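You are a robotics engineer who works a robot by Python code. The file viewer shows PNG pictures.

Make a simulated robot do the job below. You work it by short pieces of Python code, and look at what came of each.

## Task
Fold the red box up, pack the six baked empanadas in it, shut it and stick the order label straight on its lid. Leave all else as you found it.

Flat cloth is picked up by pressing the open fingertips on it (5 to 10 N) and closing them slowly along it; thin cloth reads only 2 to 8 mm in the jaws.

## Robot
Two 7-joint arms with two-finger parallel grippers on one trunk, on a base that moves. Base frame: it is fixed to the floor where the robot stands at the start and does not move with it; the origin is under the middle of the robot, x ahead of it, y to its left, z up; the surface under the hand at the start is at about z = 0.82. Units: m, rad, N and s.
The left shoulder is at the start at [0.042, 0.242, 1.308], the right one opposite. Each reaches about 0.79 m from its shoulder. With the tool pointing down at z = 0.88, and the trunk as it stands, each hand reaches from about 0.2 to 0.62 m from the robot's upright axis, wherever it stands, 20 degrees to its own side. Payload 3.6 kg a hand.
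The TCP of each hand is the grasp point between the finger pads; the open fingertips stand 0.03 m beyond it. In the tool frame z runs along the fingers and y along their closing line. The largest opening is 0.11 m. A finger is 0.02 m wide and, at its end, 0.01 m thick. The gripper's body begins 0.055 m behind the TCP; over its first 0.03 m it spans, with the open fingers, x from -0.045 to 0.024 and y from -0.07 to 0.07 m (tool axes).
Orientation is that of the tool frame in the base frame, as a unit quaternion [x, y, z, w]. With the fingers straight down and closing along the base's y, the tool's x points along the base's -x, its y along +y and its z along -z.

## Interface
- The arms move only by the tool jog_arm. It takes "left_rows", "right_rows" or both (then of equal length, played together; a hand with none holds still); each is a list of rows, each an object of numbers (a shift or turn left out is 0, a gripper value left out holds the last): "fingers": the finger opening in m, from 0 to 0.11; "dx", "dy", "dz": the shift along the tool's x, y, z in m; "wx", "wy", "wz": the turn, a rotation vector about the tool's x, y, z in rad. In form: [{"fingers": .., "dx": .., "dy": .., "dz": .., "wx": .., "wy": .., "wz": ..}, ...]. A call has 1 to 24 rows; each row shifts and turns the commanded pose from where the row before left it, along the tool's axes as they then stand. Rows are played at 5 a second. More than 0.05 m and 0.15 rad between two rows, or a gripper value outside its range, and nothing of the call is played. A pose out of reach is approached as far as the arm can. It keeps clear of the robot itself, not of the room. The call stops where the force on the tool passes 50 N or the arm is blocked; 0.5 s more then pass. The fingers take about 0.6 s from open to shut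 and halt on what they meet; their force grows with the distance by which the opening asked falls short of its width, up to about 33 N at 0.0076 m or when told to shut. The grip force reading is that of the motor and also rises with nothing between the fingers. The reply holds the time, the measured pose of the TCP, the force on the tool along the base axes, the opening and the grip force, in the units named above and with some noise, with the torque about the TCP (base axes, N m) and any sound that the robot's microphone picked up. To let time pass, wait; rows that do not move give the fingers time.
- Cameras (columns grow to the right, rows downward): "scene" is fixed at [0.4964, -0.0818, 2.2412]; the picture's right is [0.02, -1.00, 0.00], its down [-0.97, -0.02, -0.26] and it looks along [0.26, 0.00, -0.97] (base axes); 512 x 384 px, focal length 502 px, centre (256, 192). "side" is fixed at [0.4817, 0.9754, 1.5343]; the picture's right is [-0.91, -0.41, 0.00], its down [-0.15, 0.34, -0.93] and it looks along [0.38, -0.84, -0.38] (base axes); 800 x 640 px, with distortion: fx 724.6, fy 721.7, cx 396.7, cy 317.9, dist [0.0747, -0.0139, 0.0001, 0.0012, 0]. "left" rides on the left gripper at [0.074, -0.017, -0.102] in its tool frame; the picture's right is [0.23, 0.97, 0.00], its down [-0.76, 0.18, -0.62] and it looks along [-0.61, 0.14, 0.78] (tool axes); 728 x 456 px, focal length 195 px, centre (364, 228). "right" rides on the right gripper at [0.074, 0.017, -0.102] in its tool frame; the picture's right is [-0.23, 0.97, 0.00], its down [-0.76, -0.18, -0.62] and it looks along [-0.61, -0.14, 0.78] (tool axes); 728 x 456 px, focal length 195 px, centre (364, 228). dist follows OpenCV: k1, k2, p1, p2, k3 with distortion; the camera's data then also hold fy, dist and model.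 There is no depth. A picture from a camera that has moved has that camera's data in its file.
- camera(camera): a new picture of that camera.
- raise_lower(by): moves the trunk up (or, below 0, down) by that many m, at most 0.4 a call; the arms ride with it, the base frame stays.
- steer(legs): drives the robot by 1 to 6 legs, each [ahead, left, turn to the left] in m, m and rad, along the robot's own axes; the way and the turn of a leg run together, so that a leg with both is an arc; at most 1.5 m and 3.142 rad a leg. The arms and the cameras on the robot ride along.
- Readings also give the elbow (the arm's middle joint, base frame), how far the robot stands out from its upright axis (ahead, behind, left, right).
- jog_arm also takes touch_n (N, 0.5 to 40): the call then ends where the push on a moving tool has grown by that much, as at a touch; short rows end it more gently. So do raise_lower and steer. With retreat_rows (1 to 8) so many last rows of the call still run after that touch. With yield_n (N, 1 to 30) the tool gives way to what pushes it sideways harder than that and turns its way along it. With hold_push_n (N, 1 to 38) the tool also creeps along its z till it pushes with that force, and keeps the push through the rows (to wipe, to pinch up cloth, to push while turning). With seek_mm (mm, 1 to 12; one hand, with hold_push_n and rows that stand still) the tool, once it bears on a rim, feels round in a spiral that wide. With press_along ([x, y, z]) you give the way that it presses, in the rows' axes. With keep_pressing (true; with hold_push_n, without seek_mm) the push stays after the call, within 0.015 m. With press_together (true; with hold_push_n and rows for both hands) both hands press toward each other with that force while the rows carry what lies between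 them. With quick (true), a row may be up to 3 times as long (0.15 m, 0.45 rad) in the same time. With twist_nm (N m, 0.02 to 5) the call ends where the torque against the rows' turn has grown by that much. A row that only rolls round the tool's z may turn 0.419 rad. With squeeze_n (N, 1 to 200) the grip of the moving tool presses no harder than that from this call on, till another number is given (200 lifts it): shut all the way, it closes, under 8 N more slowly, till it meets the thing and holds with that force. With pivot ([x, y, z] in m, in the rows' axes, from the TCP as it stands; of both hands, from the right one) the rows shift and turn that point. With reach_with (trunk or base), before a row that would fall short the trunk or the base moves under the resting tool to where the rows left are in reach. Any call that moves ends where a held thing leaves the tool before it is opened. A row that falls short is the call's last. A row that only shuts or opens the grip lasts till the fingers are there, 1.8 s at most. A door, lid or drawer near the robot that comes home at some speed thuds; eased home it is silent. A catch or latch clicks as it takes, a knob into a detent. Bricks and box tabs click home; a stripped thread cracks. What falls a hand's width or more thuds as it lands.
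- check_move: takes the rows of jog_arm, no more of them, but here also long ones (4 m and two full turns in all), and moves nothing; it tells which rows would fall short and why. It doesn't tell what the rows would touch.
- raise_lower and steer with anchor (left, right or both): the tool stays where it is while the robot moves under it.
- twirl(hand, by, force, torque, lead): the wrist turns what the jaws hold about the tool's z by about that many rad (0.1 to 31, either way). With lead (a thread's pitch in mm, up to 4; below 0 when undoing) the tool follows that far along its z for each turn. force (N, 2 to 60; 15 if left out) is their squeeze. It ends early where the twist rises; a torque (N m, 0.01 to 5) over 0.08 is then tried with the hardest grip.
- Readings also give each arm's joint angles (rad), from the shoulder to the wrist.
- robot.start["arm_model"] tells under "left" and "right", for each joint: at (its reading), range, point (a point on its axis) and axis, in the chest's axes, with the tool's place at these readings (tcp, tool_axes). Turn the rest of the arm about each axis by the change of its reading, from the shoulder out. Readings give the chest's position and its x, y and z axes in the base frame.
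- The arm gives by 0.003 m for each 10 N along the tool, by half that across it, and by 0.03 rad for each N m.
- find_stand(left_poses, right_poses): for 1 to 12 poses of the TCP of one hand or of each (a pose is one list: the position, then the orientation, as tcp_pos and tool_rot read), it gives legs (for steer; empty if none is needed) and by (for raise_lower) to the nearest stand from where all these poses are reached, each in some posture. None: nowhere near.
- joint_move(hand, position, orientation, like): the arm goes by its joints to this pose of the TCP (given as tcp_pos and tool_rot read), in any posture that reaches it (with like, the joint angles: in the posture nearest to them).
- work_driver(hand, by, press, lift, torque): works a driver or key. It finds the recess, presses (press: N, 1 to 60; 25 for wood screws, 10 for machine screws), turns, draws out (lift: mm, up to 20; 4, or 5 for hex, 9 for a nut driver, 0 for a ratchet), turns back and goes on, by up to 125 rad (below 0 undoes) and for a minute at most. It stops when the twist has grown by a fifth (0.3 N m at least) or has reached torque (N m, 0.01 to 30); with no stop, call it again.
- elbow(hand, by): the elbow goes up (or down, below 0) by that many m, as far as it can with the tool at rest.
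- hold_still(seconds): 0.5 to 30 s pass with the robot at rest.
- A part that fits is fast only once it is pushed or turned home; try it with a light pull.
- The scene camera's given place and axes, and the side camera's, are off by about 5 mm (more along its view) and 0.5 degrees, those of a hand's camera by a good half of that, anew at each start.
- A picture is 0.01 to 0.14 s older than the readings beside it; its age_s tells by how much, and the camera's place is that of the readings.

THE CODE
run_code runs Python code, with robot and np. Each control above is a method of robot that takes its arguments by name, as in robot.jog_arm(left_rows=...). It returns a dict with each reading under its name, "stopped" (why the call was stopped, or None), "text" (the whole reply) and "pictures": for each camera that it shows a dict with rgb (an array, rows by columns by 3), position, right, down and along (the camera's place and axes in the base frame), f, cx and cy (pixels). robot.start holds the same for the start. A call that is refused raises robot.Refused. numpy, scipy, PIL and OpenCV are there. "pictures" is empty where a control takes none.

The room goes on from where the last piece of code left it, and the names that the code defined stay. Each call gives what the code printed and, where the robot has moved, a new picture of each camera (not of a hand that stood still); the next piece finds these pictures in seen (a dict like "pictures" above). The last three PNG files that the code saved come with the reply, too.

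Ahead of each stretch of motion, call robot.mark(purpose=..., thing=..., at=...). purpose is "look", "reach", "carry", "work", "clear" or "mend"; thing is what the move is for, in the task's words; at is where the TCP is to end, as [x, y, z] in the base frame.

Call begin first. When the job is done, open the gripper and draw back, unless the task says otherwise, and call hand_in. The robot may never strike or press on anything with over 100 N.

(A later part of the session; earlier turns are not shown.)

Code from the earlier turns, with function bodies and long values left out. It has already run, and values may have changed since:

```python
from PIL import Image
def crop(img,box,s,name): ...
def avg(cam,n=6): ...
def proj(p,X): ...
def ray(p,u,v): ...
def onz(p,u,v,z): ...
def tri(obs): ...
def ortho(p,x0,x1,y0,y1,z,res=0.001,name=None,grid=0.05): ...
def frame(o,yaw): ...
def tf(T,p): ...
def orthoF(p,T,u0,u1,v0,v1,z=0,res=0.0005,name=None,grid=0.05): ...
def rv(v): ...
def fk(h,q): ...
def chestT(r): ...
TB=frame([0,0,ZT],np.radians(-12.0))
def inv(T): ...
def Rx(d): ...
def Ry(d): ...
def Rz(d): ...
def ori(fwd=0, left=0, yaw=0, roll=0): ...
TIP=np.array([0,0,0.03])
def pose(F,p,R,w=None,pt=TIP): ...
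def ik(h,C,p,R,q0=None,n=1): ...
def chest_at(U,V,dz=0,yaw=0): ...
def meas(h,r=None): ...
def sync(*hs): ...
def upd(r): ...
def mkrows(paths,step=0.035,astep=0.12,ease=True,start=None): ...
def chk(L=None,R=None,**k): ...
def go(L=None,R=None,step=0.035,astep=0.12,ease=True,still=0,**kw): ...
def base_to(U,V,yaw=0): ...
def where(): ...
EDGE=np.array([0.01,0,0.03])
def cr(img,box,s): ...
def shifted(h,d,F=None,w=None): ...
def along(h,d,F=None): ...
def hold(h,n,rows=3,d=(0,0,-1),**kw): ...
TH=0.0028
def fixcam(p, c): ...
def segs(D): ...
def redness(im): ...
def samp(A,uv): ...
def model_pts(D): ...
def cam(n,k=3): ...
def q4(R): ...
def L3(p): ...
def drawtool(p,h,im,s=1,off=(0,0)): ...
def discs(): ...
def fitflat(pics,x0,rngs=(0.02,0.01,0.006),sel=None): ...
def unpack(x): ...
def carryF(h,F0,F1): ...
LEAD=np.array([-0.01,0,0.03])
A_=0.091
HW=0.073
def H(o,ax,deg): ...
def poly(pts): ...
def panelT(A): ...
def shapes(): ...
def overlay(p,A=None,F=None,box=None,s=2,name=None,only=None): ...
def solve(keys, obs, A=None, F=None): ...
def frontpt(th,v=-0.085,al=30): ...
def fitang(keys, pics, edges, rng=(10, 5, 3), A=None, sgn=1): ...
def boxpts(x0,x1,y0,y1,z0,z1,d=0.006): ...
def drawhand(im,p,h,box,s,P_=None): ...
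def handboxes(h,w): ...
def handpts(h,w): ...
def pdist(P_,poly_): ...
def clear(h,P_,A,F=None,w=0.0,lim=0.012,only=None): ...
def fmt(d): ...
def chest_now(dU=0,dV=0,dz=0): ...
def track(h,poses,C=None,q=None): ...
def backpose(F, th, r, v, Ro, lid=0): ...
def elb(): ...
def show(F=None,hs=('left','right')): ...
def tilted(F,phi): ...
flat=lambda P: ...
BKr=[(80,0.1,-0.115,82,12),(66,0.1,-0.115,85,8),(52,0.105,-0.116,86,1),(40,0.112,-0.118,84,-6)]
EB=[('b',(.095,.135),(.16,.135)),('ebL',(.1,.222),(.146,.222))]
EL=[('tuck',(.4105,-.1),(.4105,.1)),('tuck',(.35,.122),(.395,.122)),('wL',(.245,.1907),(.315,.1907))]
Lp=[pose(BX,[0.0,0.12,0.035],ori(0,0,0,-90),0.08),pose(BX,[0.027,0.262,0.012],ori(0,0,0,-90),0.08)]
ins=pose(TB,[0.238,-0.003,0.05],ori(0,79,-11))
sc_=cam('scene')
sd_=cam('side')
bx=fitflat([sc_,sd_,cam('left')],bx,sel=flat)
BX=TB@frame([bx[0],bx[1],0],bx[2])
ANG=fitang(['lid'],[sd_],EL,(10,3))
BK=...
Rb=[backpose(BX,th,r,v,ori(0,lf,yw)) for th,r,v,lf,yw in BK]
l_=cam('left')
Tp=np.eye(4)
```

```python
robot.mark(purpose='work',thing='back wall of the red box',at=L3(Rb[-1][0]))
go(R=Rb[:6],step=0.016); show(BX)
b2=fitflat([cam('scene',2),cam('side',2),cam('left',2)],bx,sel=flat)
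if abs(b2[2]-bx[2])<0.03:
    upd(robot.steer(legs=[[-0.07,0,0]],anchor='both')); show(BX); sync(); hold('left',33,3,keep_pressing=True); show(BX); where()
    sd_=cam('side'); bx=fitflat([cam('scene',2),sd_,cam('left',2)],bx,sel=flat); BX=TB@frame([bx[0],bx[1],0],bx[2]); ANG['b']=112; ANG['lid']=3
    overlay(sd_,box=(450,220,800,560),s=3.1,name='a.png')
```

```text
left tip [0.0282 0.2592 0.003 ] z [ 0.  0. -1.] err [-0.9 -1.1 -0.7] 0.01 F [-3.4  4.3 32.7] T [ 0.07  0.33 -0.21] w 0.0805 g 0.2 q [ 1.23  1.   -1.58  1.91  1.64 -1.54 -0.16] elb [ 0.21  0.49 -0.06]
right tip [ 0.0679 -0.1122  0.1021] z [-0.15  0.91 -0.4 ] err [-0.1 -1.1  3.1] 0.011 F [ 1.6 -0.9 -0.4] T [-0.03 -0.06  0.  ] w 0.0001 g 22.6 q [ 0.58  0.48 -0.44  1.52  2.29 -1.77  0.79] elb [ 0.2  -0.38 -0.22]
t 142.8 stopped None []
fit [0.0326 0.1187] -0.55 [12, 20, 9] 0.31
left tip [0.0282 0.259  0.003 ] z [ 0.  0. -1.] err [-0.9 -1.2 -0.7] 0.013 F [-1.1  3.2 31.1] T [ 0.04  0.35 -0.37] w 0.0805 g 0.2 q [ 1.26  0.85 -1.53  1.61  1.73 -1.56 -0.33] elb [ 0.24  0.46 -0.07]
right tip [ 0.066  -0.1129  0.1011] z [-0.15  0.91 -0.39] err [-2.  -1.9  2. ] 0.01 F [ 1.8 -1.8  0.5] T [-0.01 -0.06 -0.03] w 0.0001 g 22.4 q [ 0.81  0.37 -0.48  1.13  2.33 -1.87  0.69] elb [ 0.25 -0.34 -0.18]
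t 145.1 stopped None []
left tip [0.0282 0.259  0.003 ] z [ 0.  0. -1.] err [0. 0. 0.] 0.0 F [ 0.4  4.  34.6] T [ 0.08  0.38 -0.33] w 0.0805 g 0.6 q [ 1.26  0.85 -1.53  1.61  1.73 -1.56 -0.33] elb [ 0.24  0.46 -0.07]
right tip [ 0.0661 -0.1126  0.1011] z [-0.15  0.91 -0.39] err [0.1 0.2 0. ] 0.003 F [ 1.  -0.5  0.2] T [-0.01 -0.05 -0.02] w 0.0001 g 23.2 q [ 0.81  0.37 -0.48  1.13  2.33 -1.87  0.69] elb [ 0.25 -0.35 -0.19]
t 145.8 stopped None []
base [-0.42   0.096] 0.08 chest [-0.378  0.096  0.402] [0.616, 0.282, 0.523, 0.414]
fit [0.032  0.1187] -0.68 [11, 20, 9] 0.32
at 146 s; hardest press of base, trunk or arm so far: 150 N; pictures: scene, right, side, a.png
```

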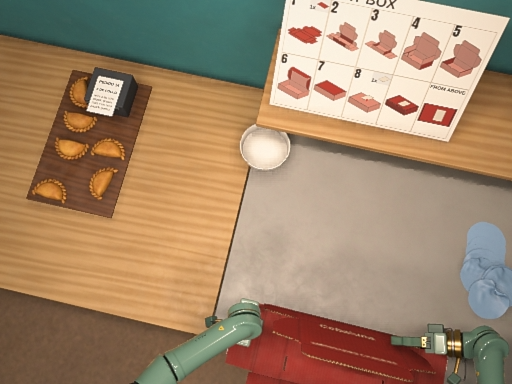

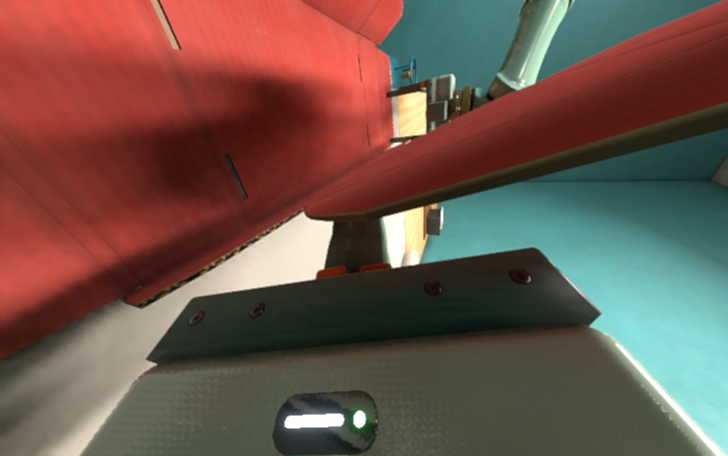

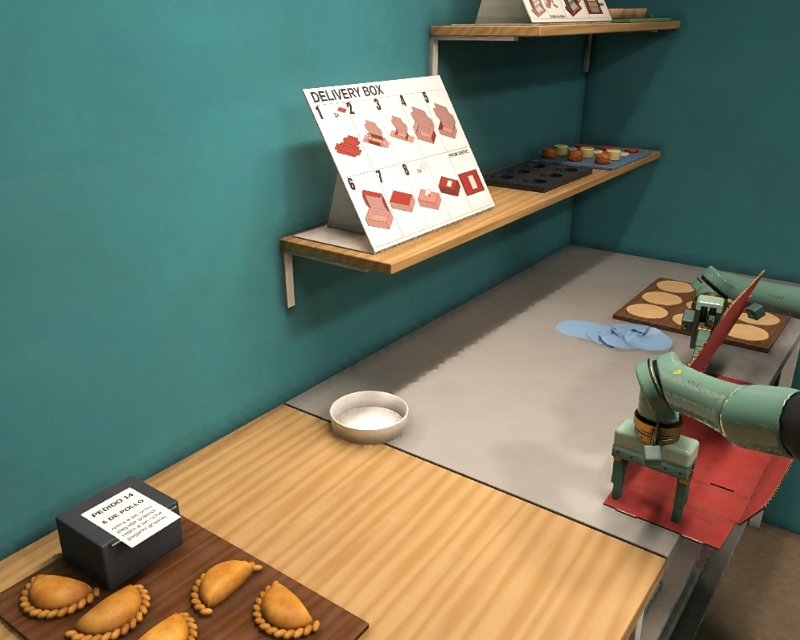

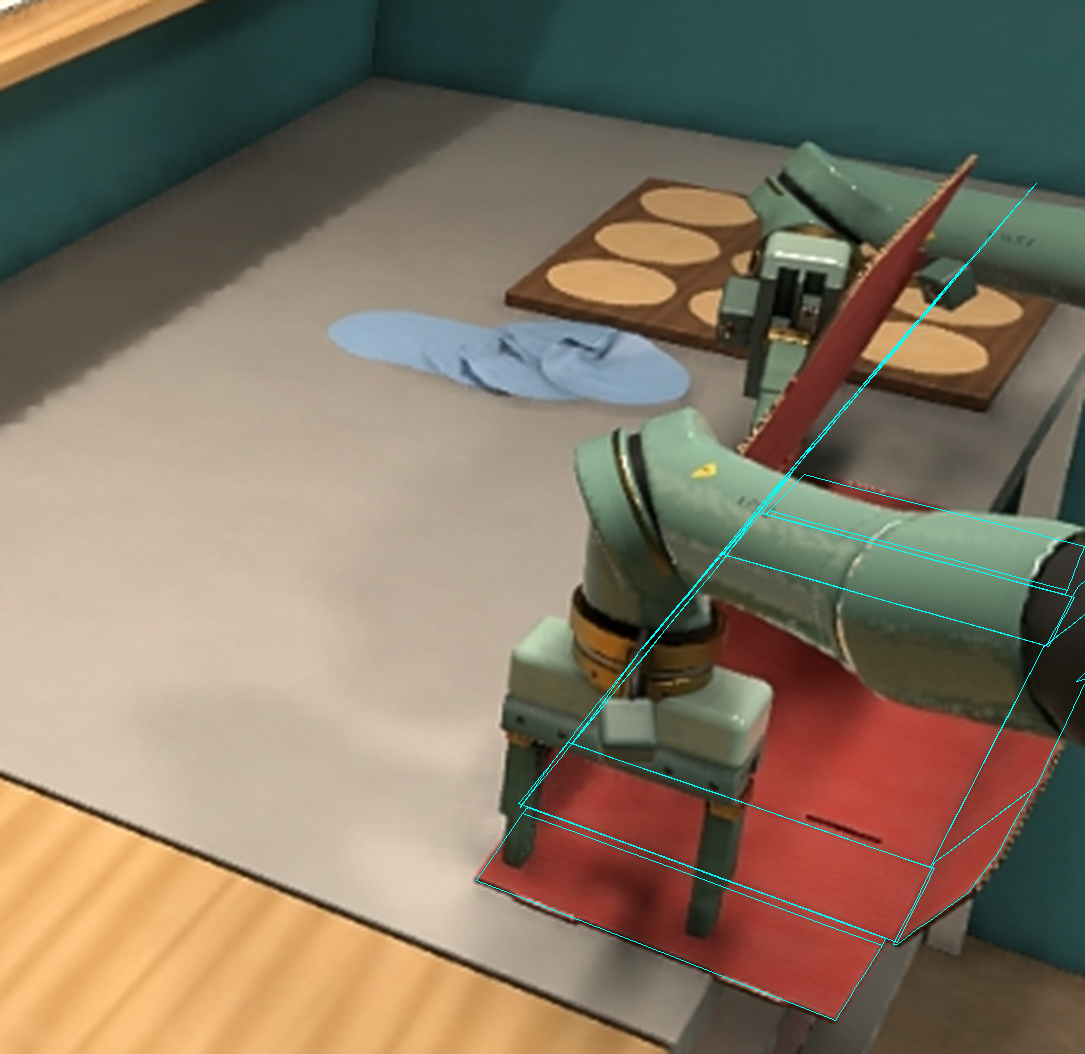

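```python
Rb=[backpose(BX,th,r,v,ori(0,lf,yw)) for th,r,v,lf,yw in BK]
chk(R=Rb[6:])
go(R=Rb[6:9],step=0.014); show(BX)
sd_=cam('side'); sc_=cam('scene'); bx=fitflat([sc_,sd_,cam('left',2),cam('right',2)],bx,sel=flat); BX=TB@frame([bx[0],bx[1],0],bx[2]); ANG['b']=155; ANG['lid']=3
overlay(cam('right'),s=1.7,name='a.png'); overlay(sc_,box=(220,270,512,384),s=4,name='b.png');
```

```text
check: every row is in reach
left tip [0.028  0.2592 0.003 ] z [ 0.  0. -1.] err [0. 0. 0.] 0.0 F [ 4.   3.5 32.9] T [ 0.08  0.52 -0.35] w 0.0805 g 0.5 q [ 1.26  0.84 -1.53  1.6   1.73 -1.56 -0.33] elb [ 0.24  0.45 -0.07]
right tip [ 0.0348 -0.1047  0.0547] z [ 0.03  0.74 -0.68] err [-0.7 -0.2 13.5] 0.026 F [-2.1 -3.  27.9] T [0.43 0.25 0.  ] w 0.0001 g 23.7 q [ 0.63  0.48 -0.57  1.59  1.83 -1.57  1.02] elb [ 0.21 -0.37 -0.22]
t 147.7 stopped None []
fit [0.0262 0.1177] -1.89 [10, 18, 9, 2] 0.34
at 151 s; hardest press of base, trunk or arm so far: 150 N; pictures: scene, right, side, a.png, b.png
```

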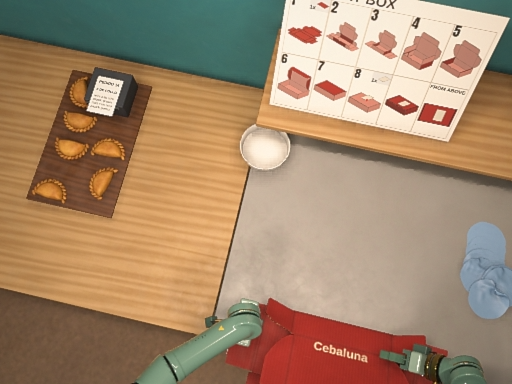

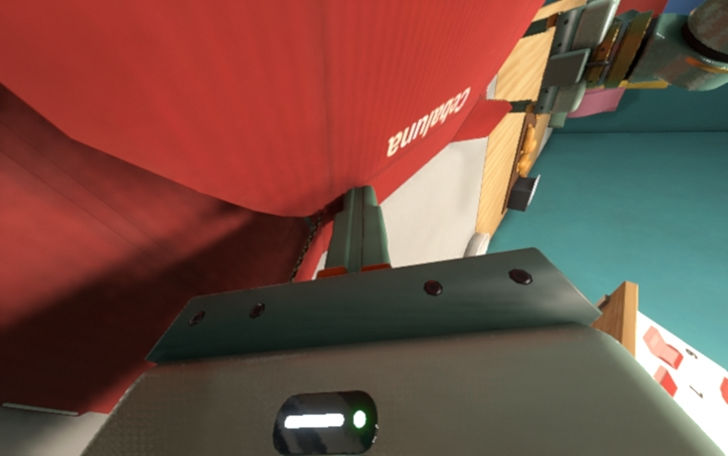

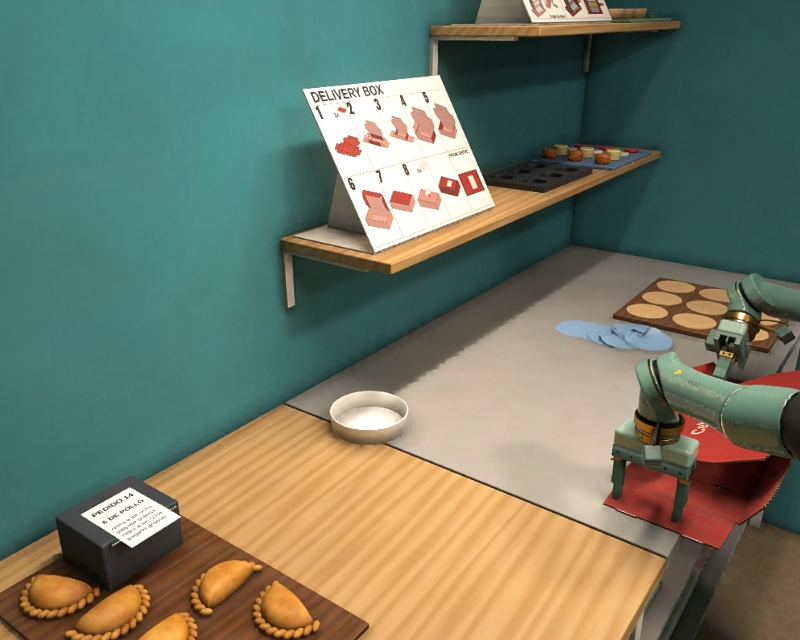

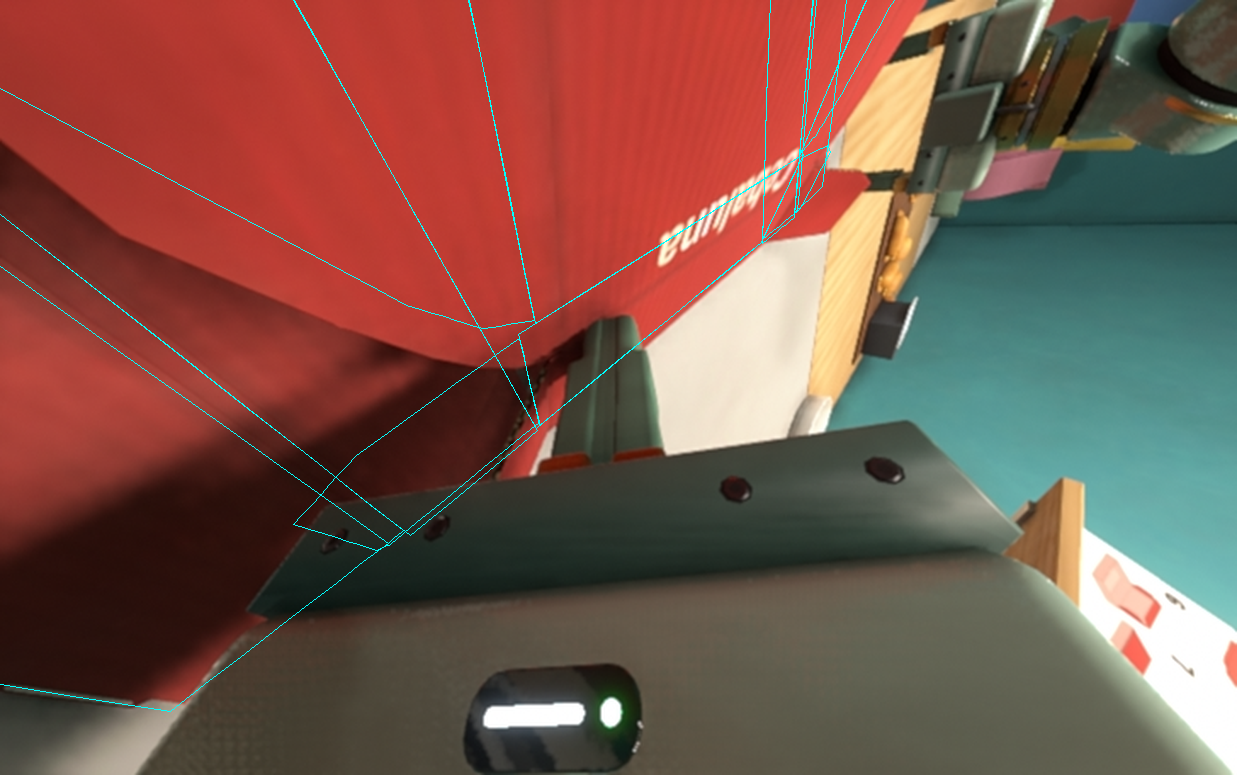

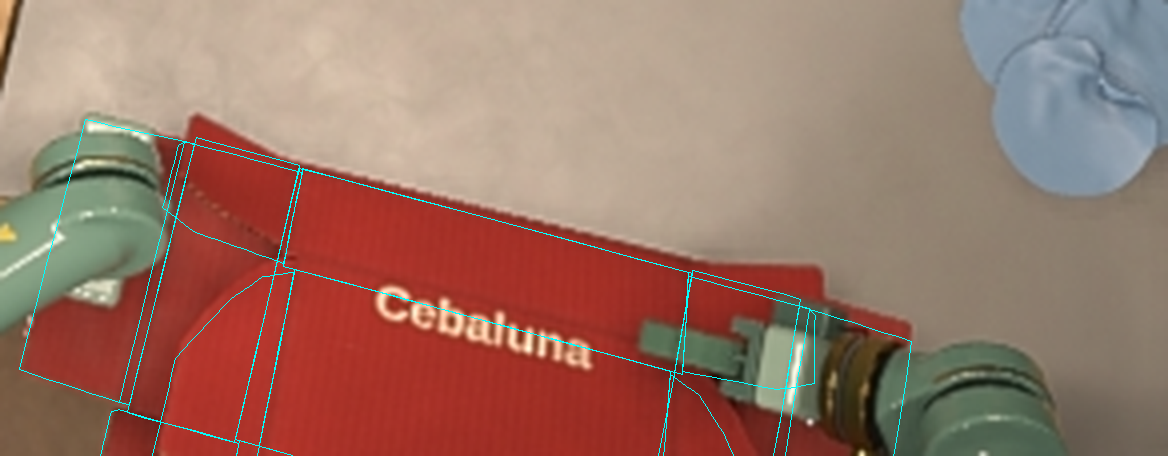

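```python
r_=cam('right'); A=solve(['b'],[(r_,'b',(.164,-.127),(525/1.7,368/1.7))],{**ANG,'b':140})
BKr=[(128,0.09,-0.108,59,6),(112,0.098,-0.111,67,8),(96,0.1,-0.114,72,8),(82,0.1,-0.116,74,2),(68,0.1,-0.118,76,-6)]
Rr=[backpose(BX,th,r,v,ori(0,lf,yw)) for th,r,v,lf,yw in BKr]
t=chk(R=Rr)
robot.mark(purpose='clear',thing='back wall of the red box',at=L3(Rr[-1][0]))
go(R=Rr,step=0.022); show(BX)
sd_=cam('side'); sc_=cam('scene'); bx=fitflat([sc_,sd_,cam('left',2)],bx,sel=flat); BX=TB@frame([bx[0],bx[1],0],bx[2]); ANG['b']=72; ANG['lid']=0
ANG=fitang(['b'],[sd_,sc_],[('b',(.164,-.12),(.164,.12))]+EL,(12,4)); 
overlay(sd_,box=(450,220,800,560),s=3.1,name='a.png'); overlay(cam('right'),s=1.7,name='b.png');
```

```text
{'b': np.float64(147.3)} [ 16.  -17.6]
check: every row is in reach
left tip [0.0283 0.261  0.003 ] z [ 0.  0. -1.] err [0. 0. 0.] 0.003 F [-0.   3.1 34.2] T [ 0.04  0.36 -0.31] w 0.0802 g 0.1 q [ 1.26  0.85 -1.53  1.61  1.73 -1.56 -0.33] elb [ 0.24  0.46 -0.07]
right tip [ 0.1424 -0.1166  0.0914] z [ 0.09  0.97 -0.24] err [-0.   1.4  1.6] 0.007 F [0.3 0.1 3.4] T [-0.23  0.08  0.03] w 0.0001 g 22.9 q [ 0.79  0.31 -0.37  0.94  2.26 -1.6   0.5 ] elb [ 0.25 -0.33 -0.19]
t 153.0 stopped None []
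fit [0.0311 0.1174] -0.84 [19, 20, 9] 0.15
{'b': 85.6}
at 153 s; hardest press of base, trunk or arm so far: 150 N; pictures: scene, right, side, a.png, b.png
```

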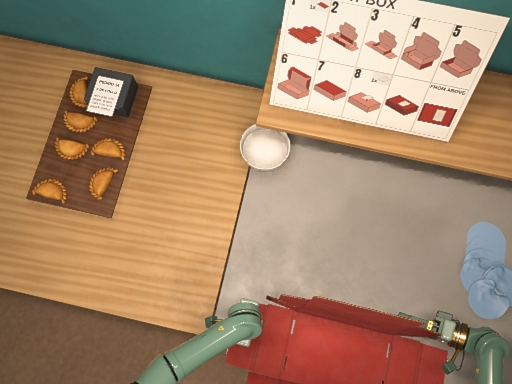

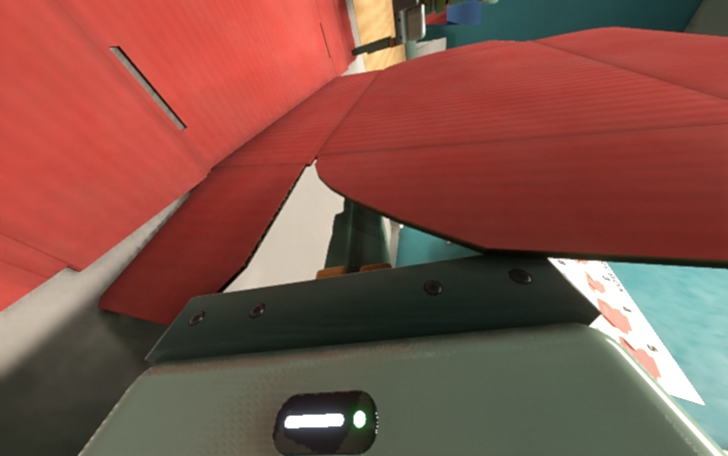

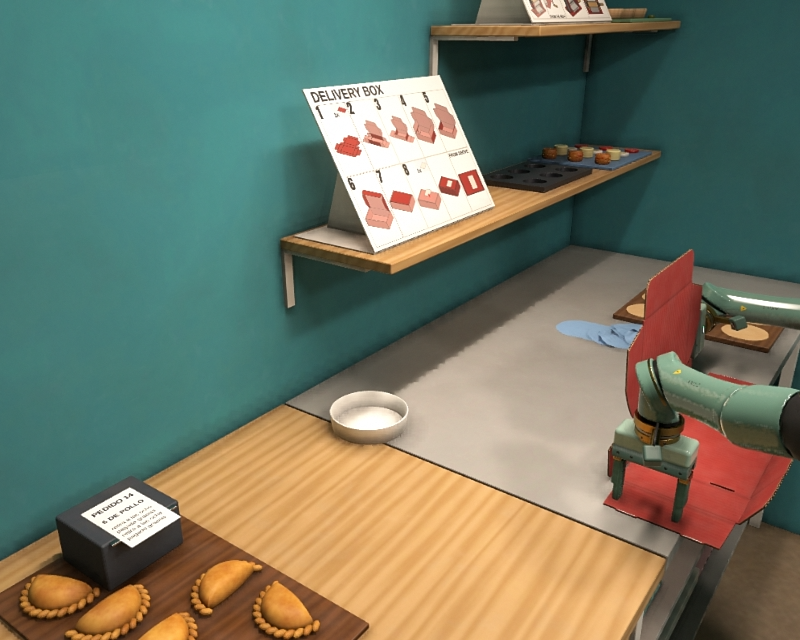

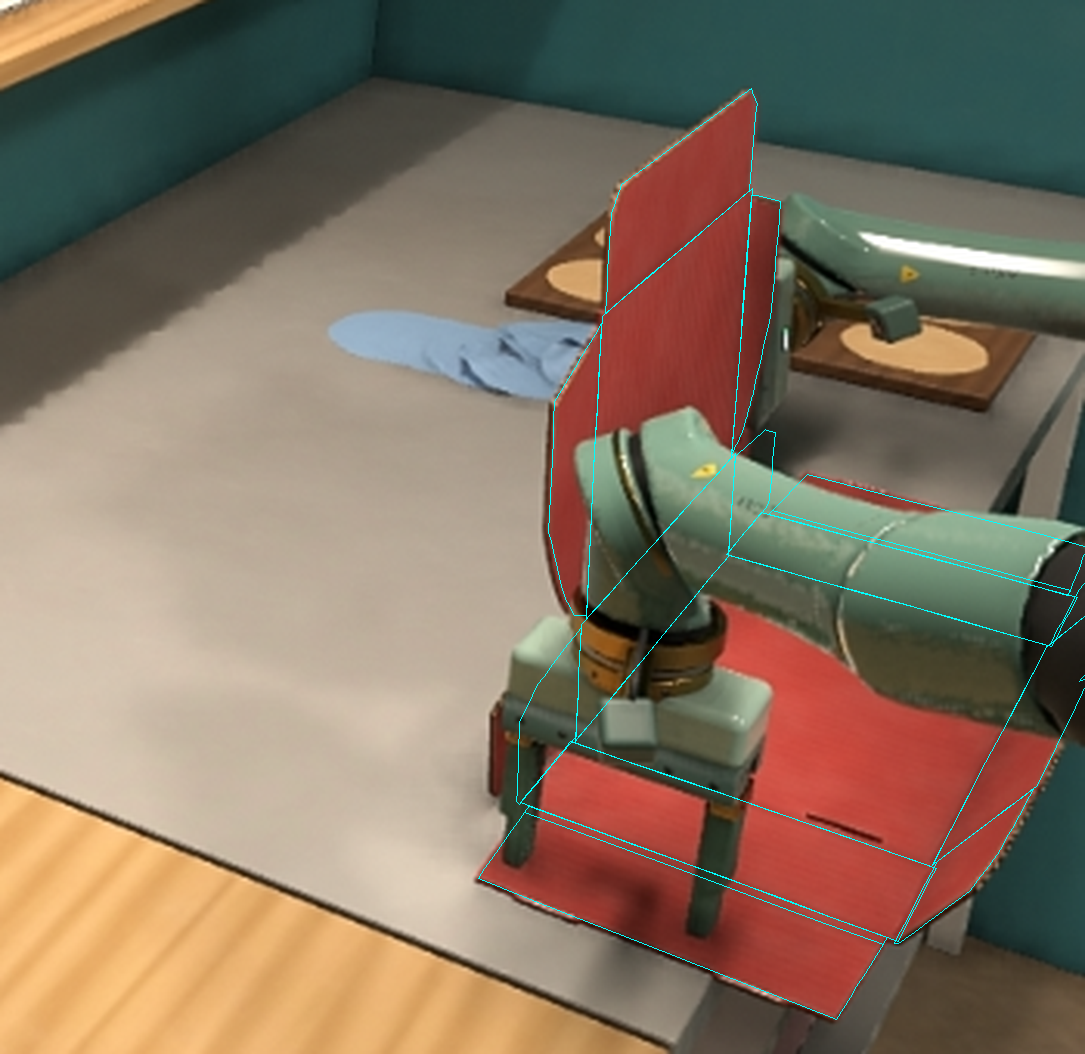

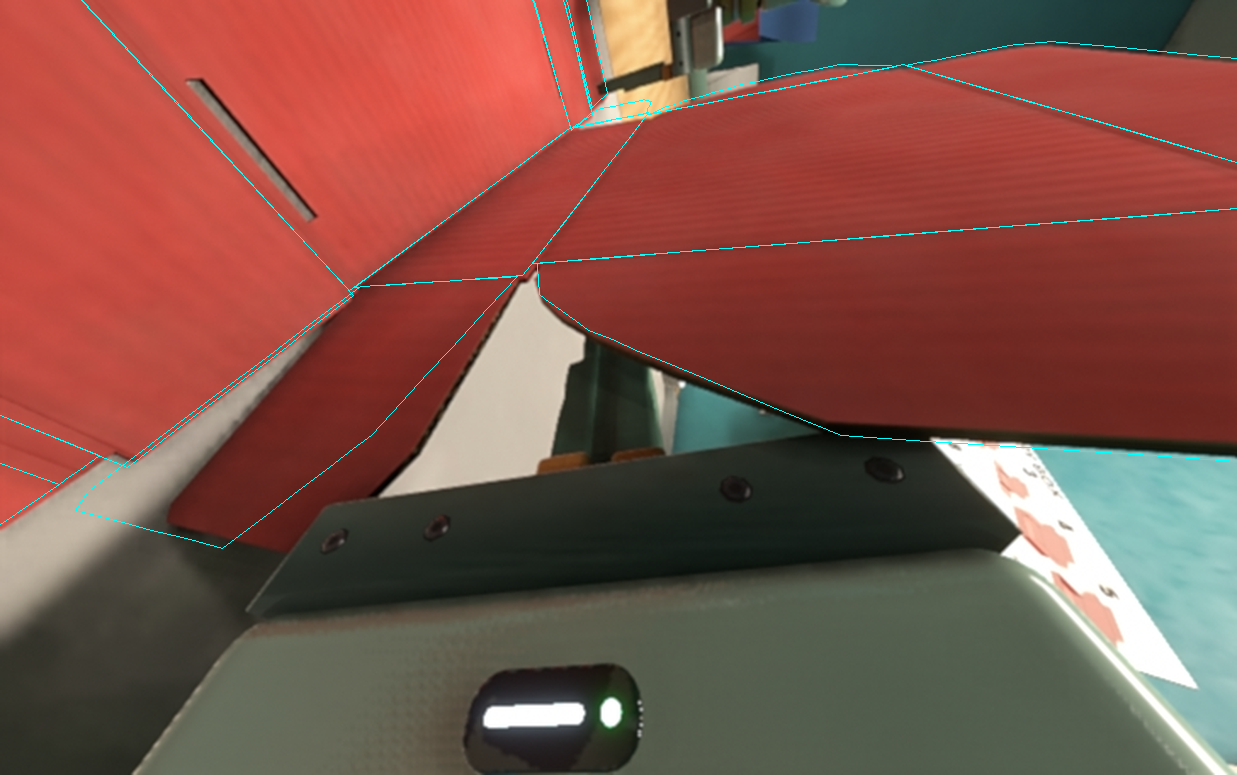

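```python
p=[pose(BX,[0.146,-0.15,0.108],ori(0,74,-6)),pose(BX,[0.14,-0.225,0.125],ori(0,66,-8))]
chk(R=p); go(R=p,step=0.025); show(BX,['right'])
sd_=cam('side'); sc_=cam('scene'); r_=cam('right')
ANG=fitang(['b'],[sd_,sc_],[('b',(.164,-.12),(.164,.12))]+EL,(25,4)); ANG=fitang(['lid'],[sd_],EL,(6,2))
ANG['ebR']=-12; ANG['ebL']=-12
overlay(sd_,box=(450,220,800,560),s=3.1,name='a.png'); overlay(r_,s=1.7,name='b.png');
```

```text
check: every row is in reach
right tip [ 0.1409 -0.2225  0.1244] z [ 0.13  0.91 -0.4 ] err [ 0.8  2.4 -0.8] 0.007 F [-0.1 -0.  -0.1] T [-0.01  0.01 -0.02] w 0.0001 g 22.5 q [ 0.86  0.52 -0.38  1.01  2.32 -1.74  0.67] elb [ 0.25 -0.39 -0.16]
t 155.3 stopped None []
{'b': 74.8}
{'lid': -0.6}
at 155 s; hardest press of base, trunk or arm so far: 150 N; pictures: scene, right, side, a.png, b.png
```

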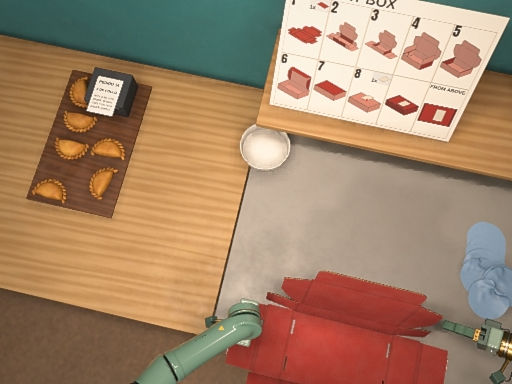

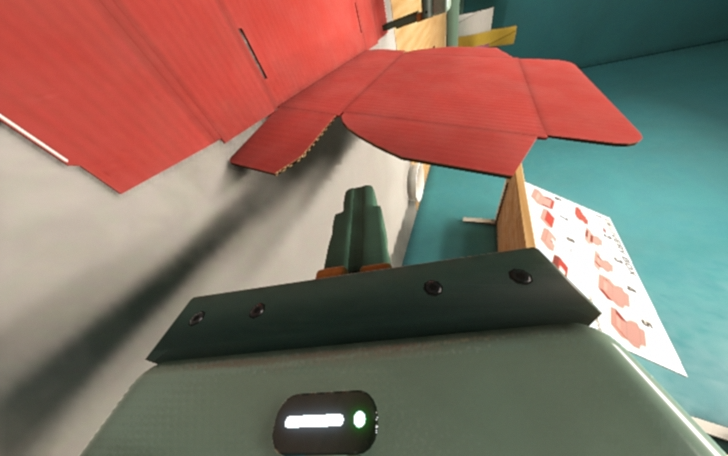

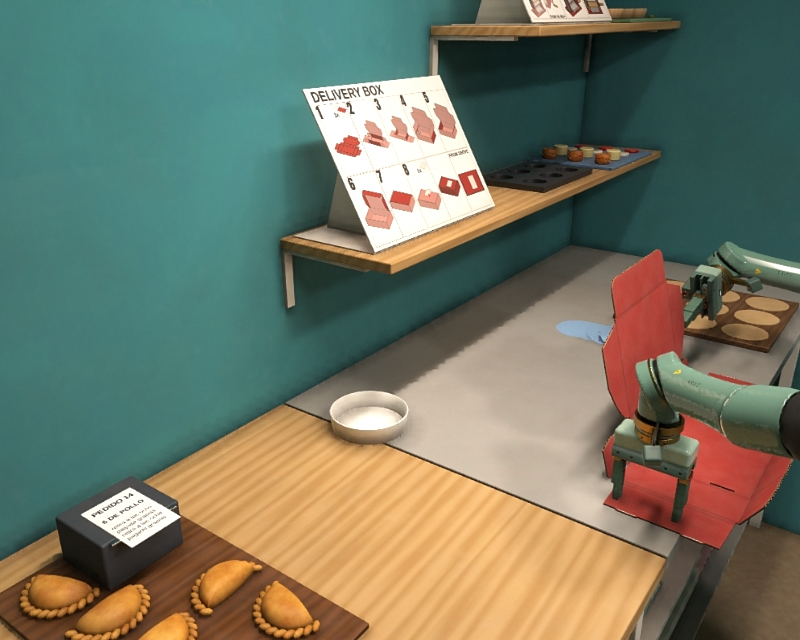

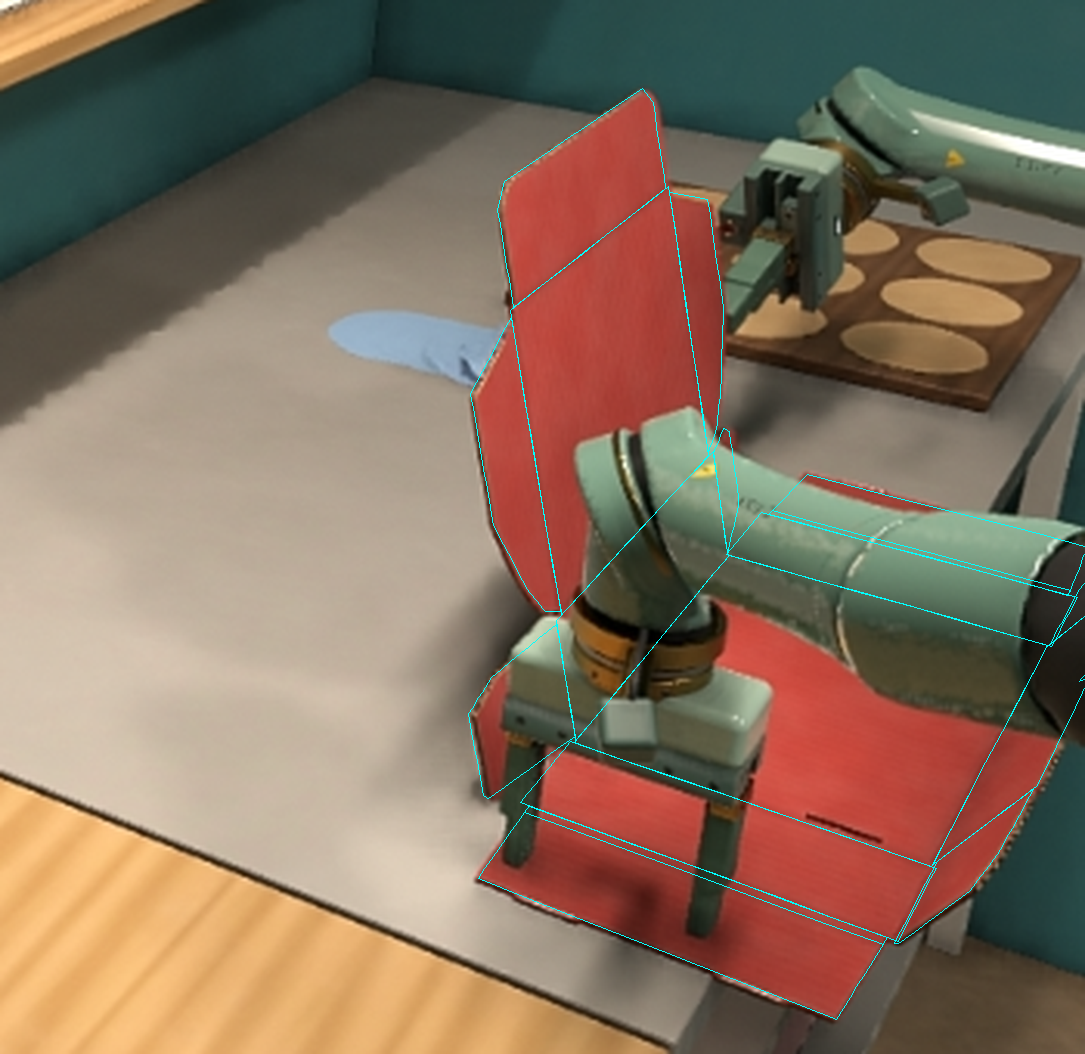

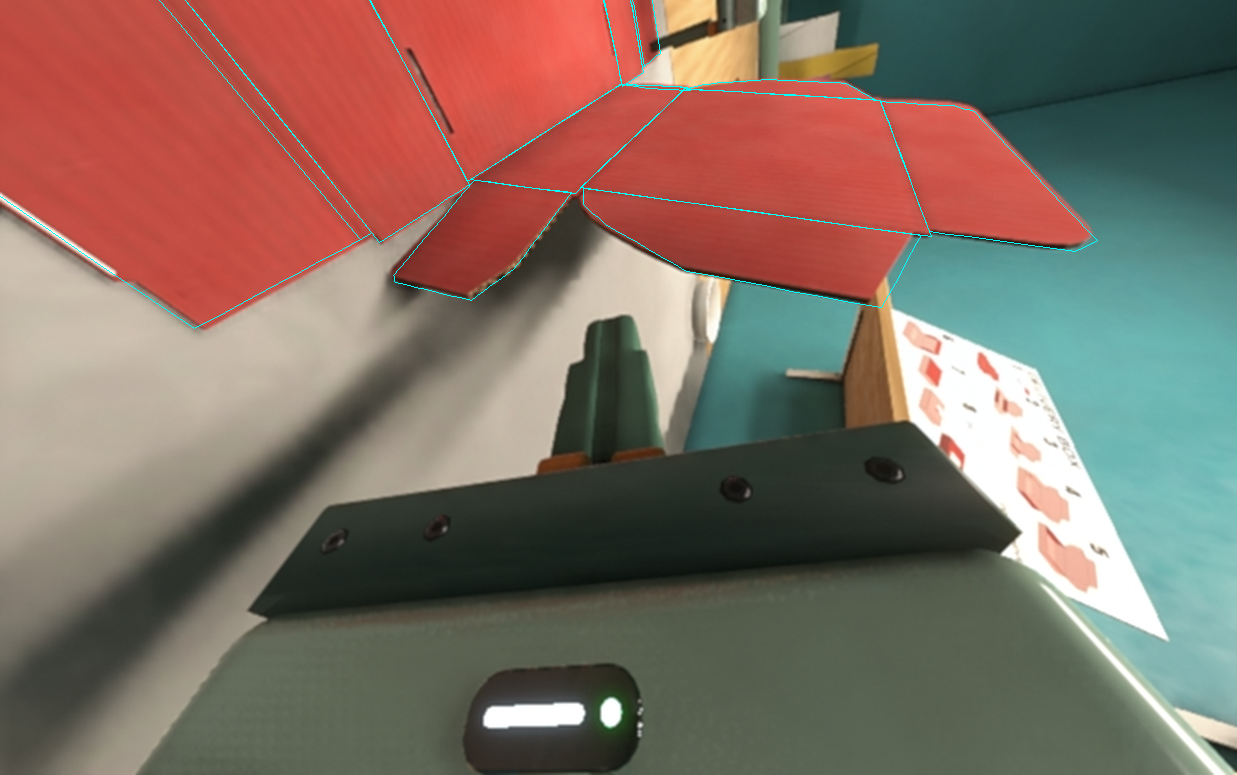

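```python
import inspect
print(ANG)
print(TIP,EDGE,LEAD,TH,A_,HW)
print(bx)
show(BX)
```

```text
{'f': 59.93982099068387, 'b': 74.8, 'lid': -0.6000000000000005, 'tuck': 0, 'efL': 0, 'efR': 0, 'ebL': -12, 'ebR': -12, 'wL': 0, 'wR': 0, 'oL': 0, 'oR': 0, 'rL': 0, 'rR': 0, 'iL': 0, 'iR': 0}
[0.   0.   0.03] [0.01 0.   0.03] [-0.01  0.    0.03] 0.0028 0.091 0.073
[ 0.03114791  0.1173983  -0.01472429]
left tip [0.0281 0.2607 0.003 ] z [ 0.  0. -1.] err [0. 0. 0.] 0.003 F [ 0.6  3.6 33.5] T [ 0.06  0.4  -0.29] w 0.0802 g 0.4 q [ 1.26  0.85 -1.53  1.61  1.73 -1.56 -0.33] elb [ 0.24  0.46 -0.07]
right tip [ 0.1409 -0.2225  0.1244] z [ 0.13  0.91 -0.4 ] err [ 0.8  2.4 -0.8] 0.007 F [-0.1 -0.  -0.1] T [-0.01  0.01 -0.02] w 0.0001 g 22.5 q [ 0.86  0.52 -0.38  1.01  2.32 -1.74  0.67] elb [ 0.25 -0.39 -0.16]
t 155.3 stopped None []
at 155 s; hardest press of base, trunk or arm so far: 150 N; pictures: none, as the robot has not moved
```

```python
ps=cam('scene',6); pd=cam('side',6); pl=cam('left',4); pr=cam('right',4)
overlay(ps,s=2,name='a.png'); Image.fromarray(pd['rgb'].astype(np.uint8)).resize((1600,1280),Image.LANCZOS).save('b.png')
Image.fromarray(np.vstack([cr(pl['rgb'],(0,0,728,456),2),cr(pr['rgb'],(0,0,728,456),2)])).save('c.png')
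```

```text
at 155 s; hardest press of base, trunk or arm so far: 150 N; pictures: a.png, b.png, c.png
```

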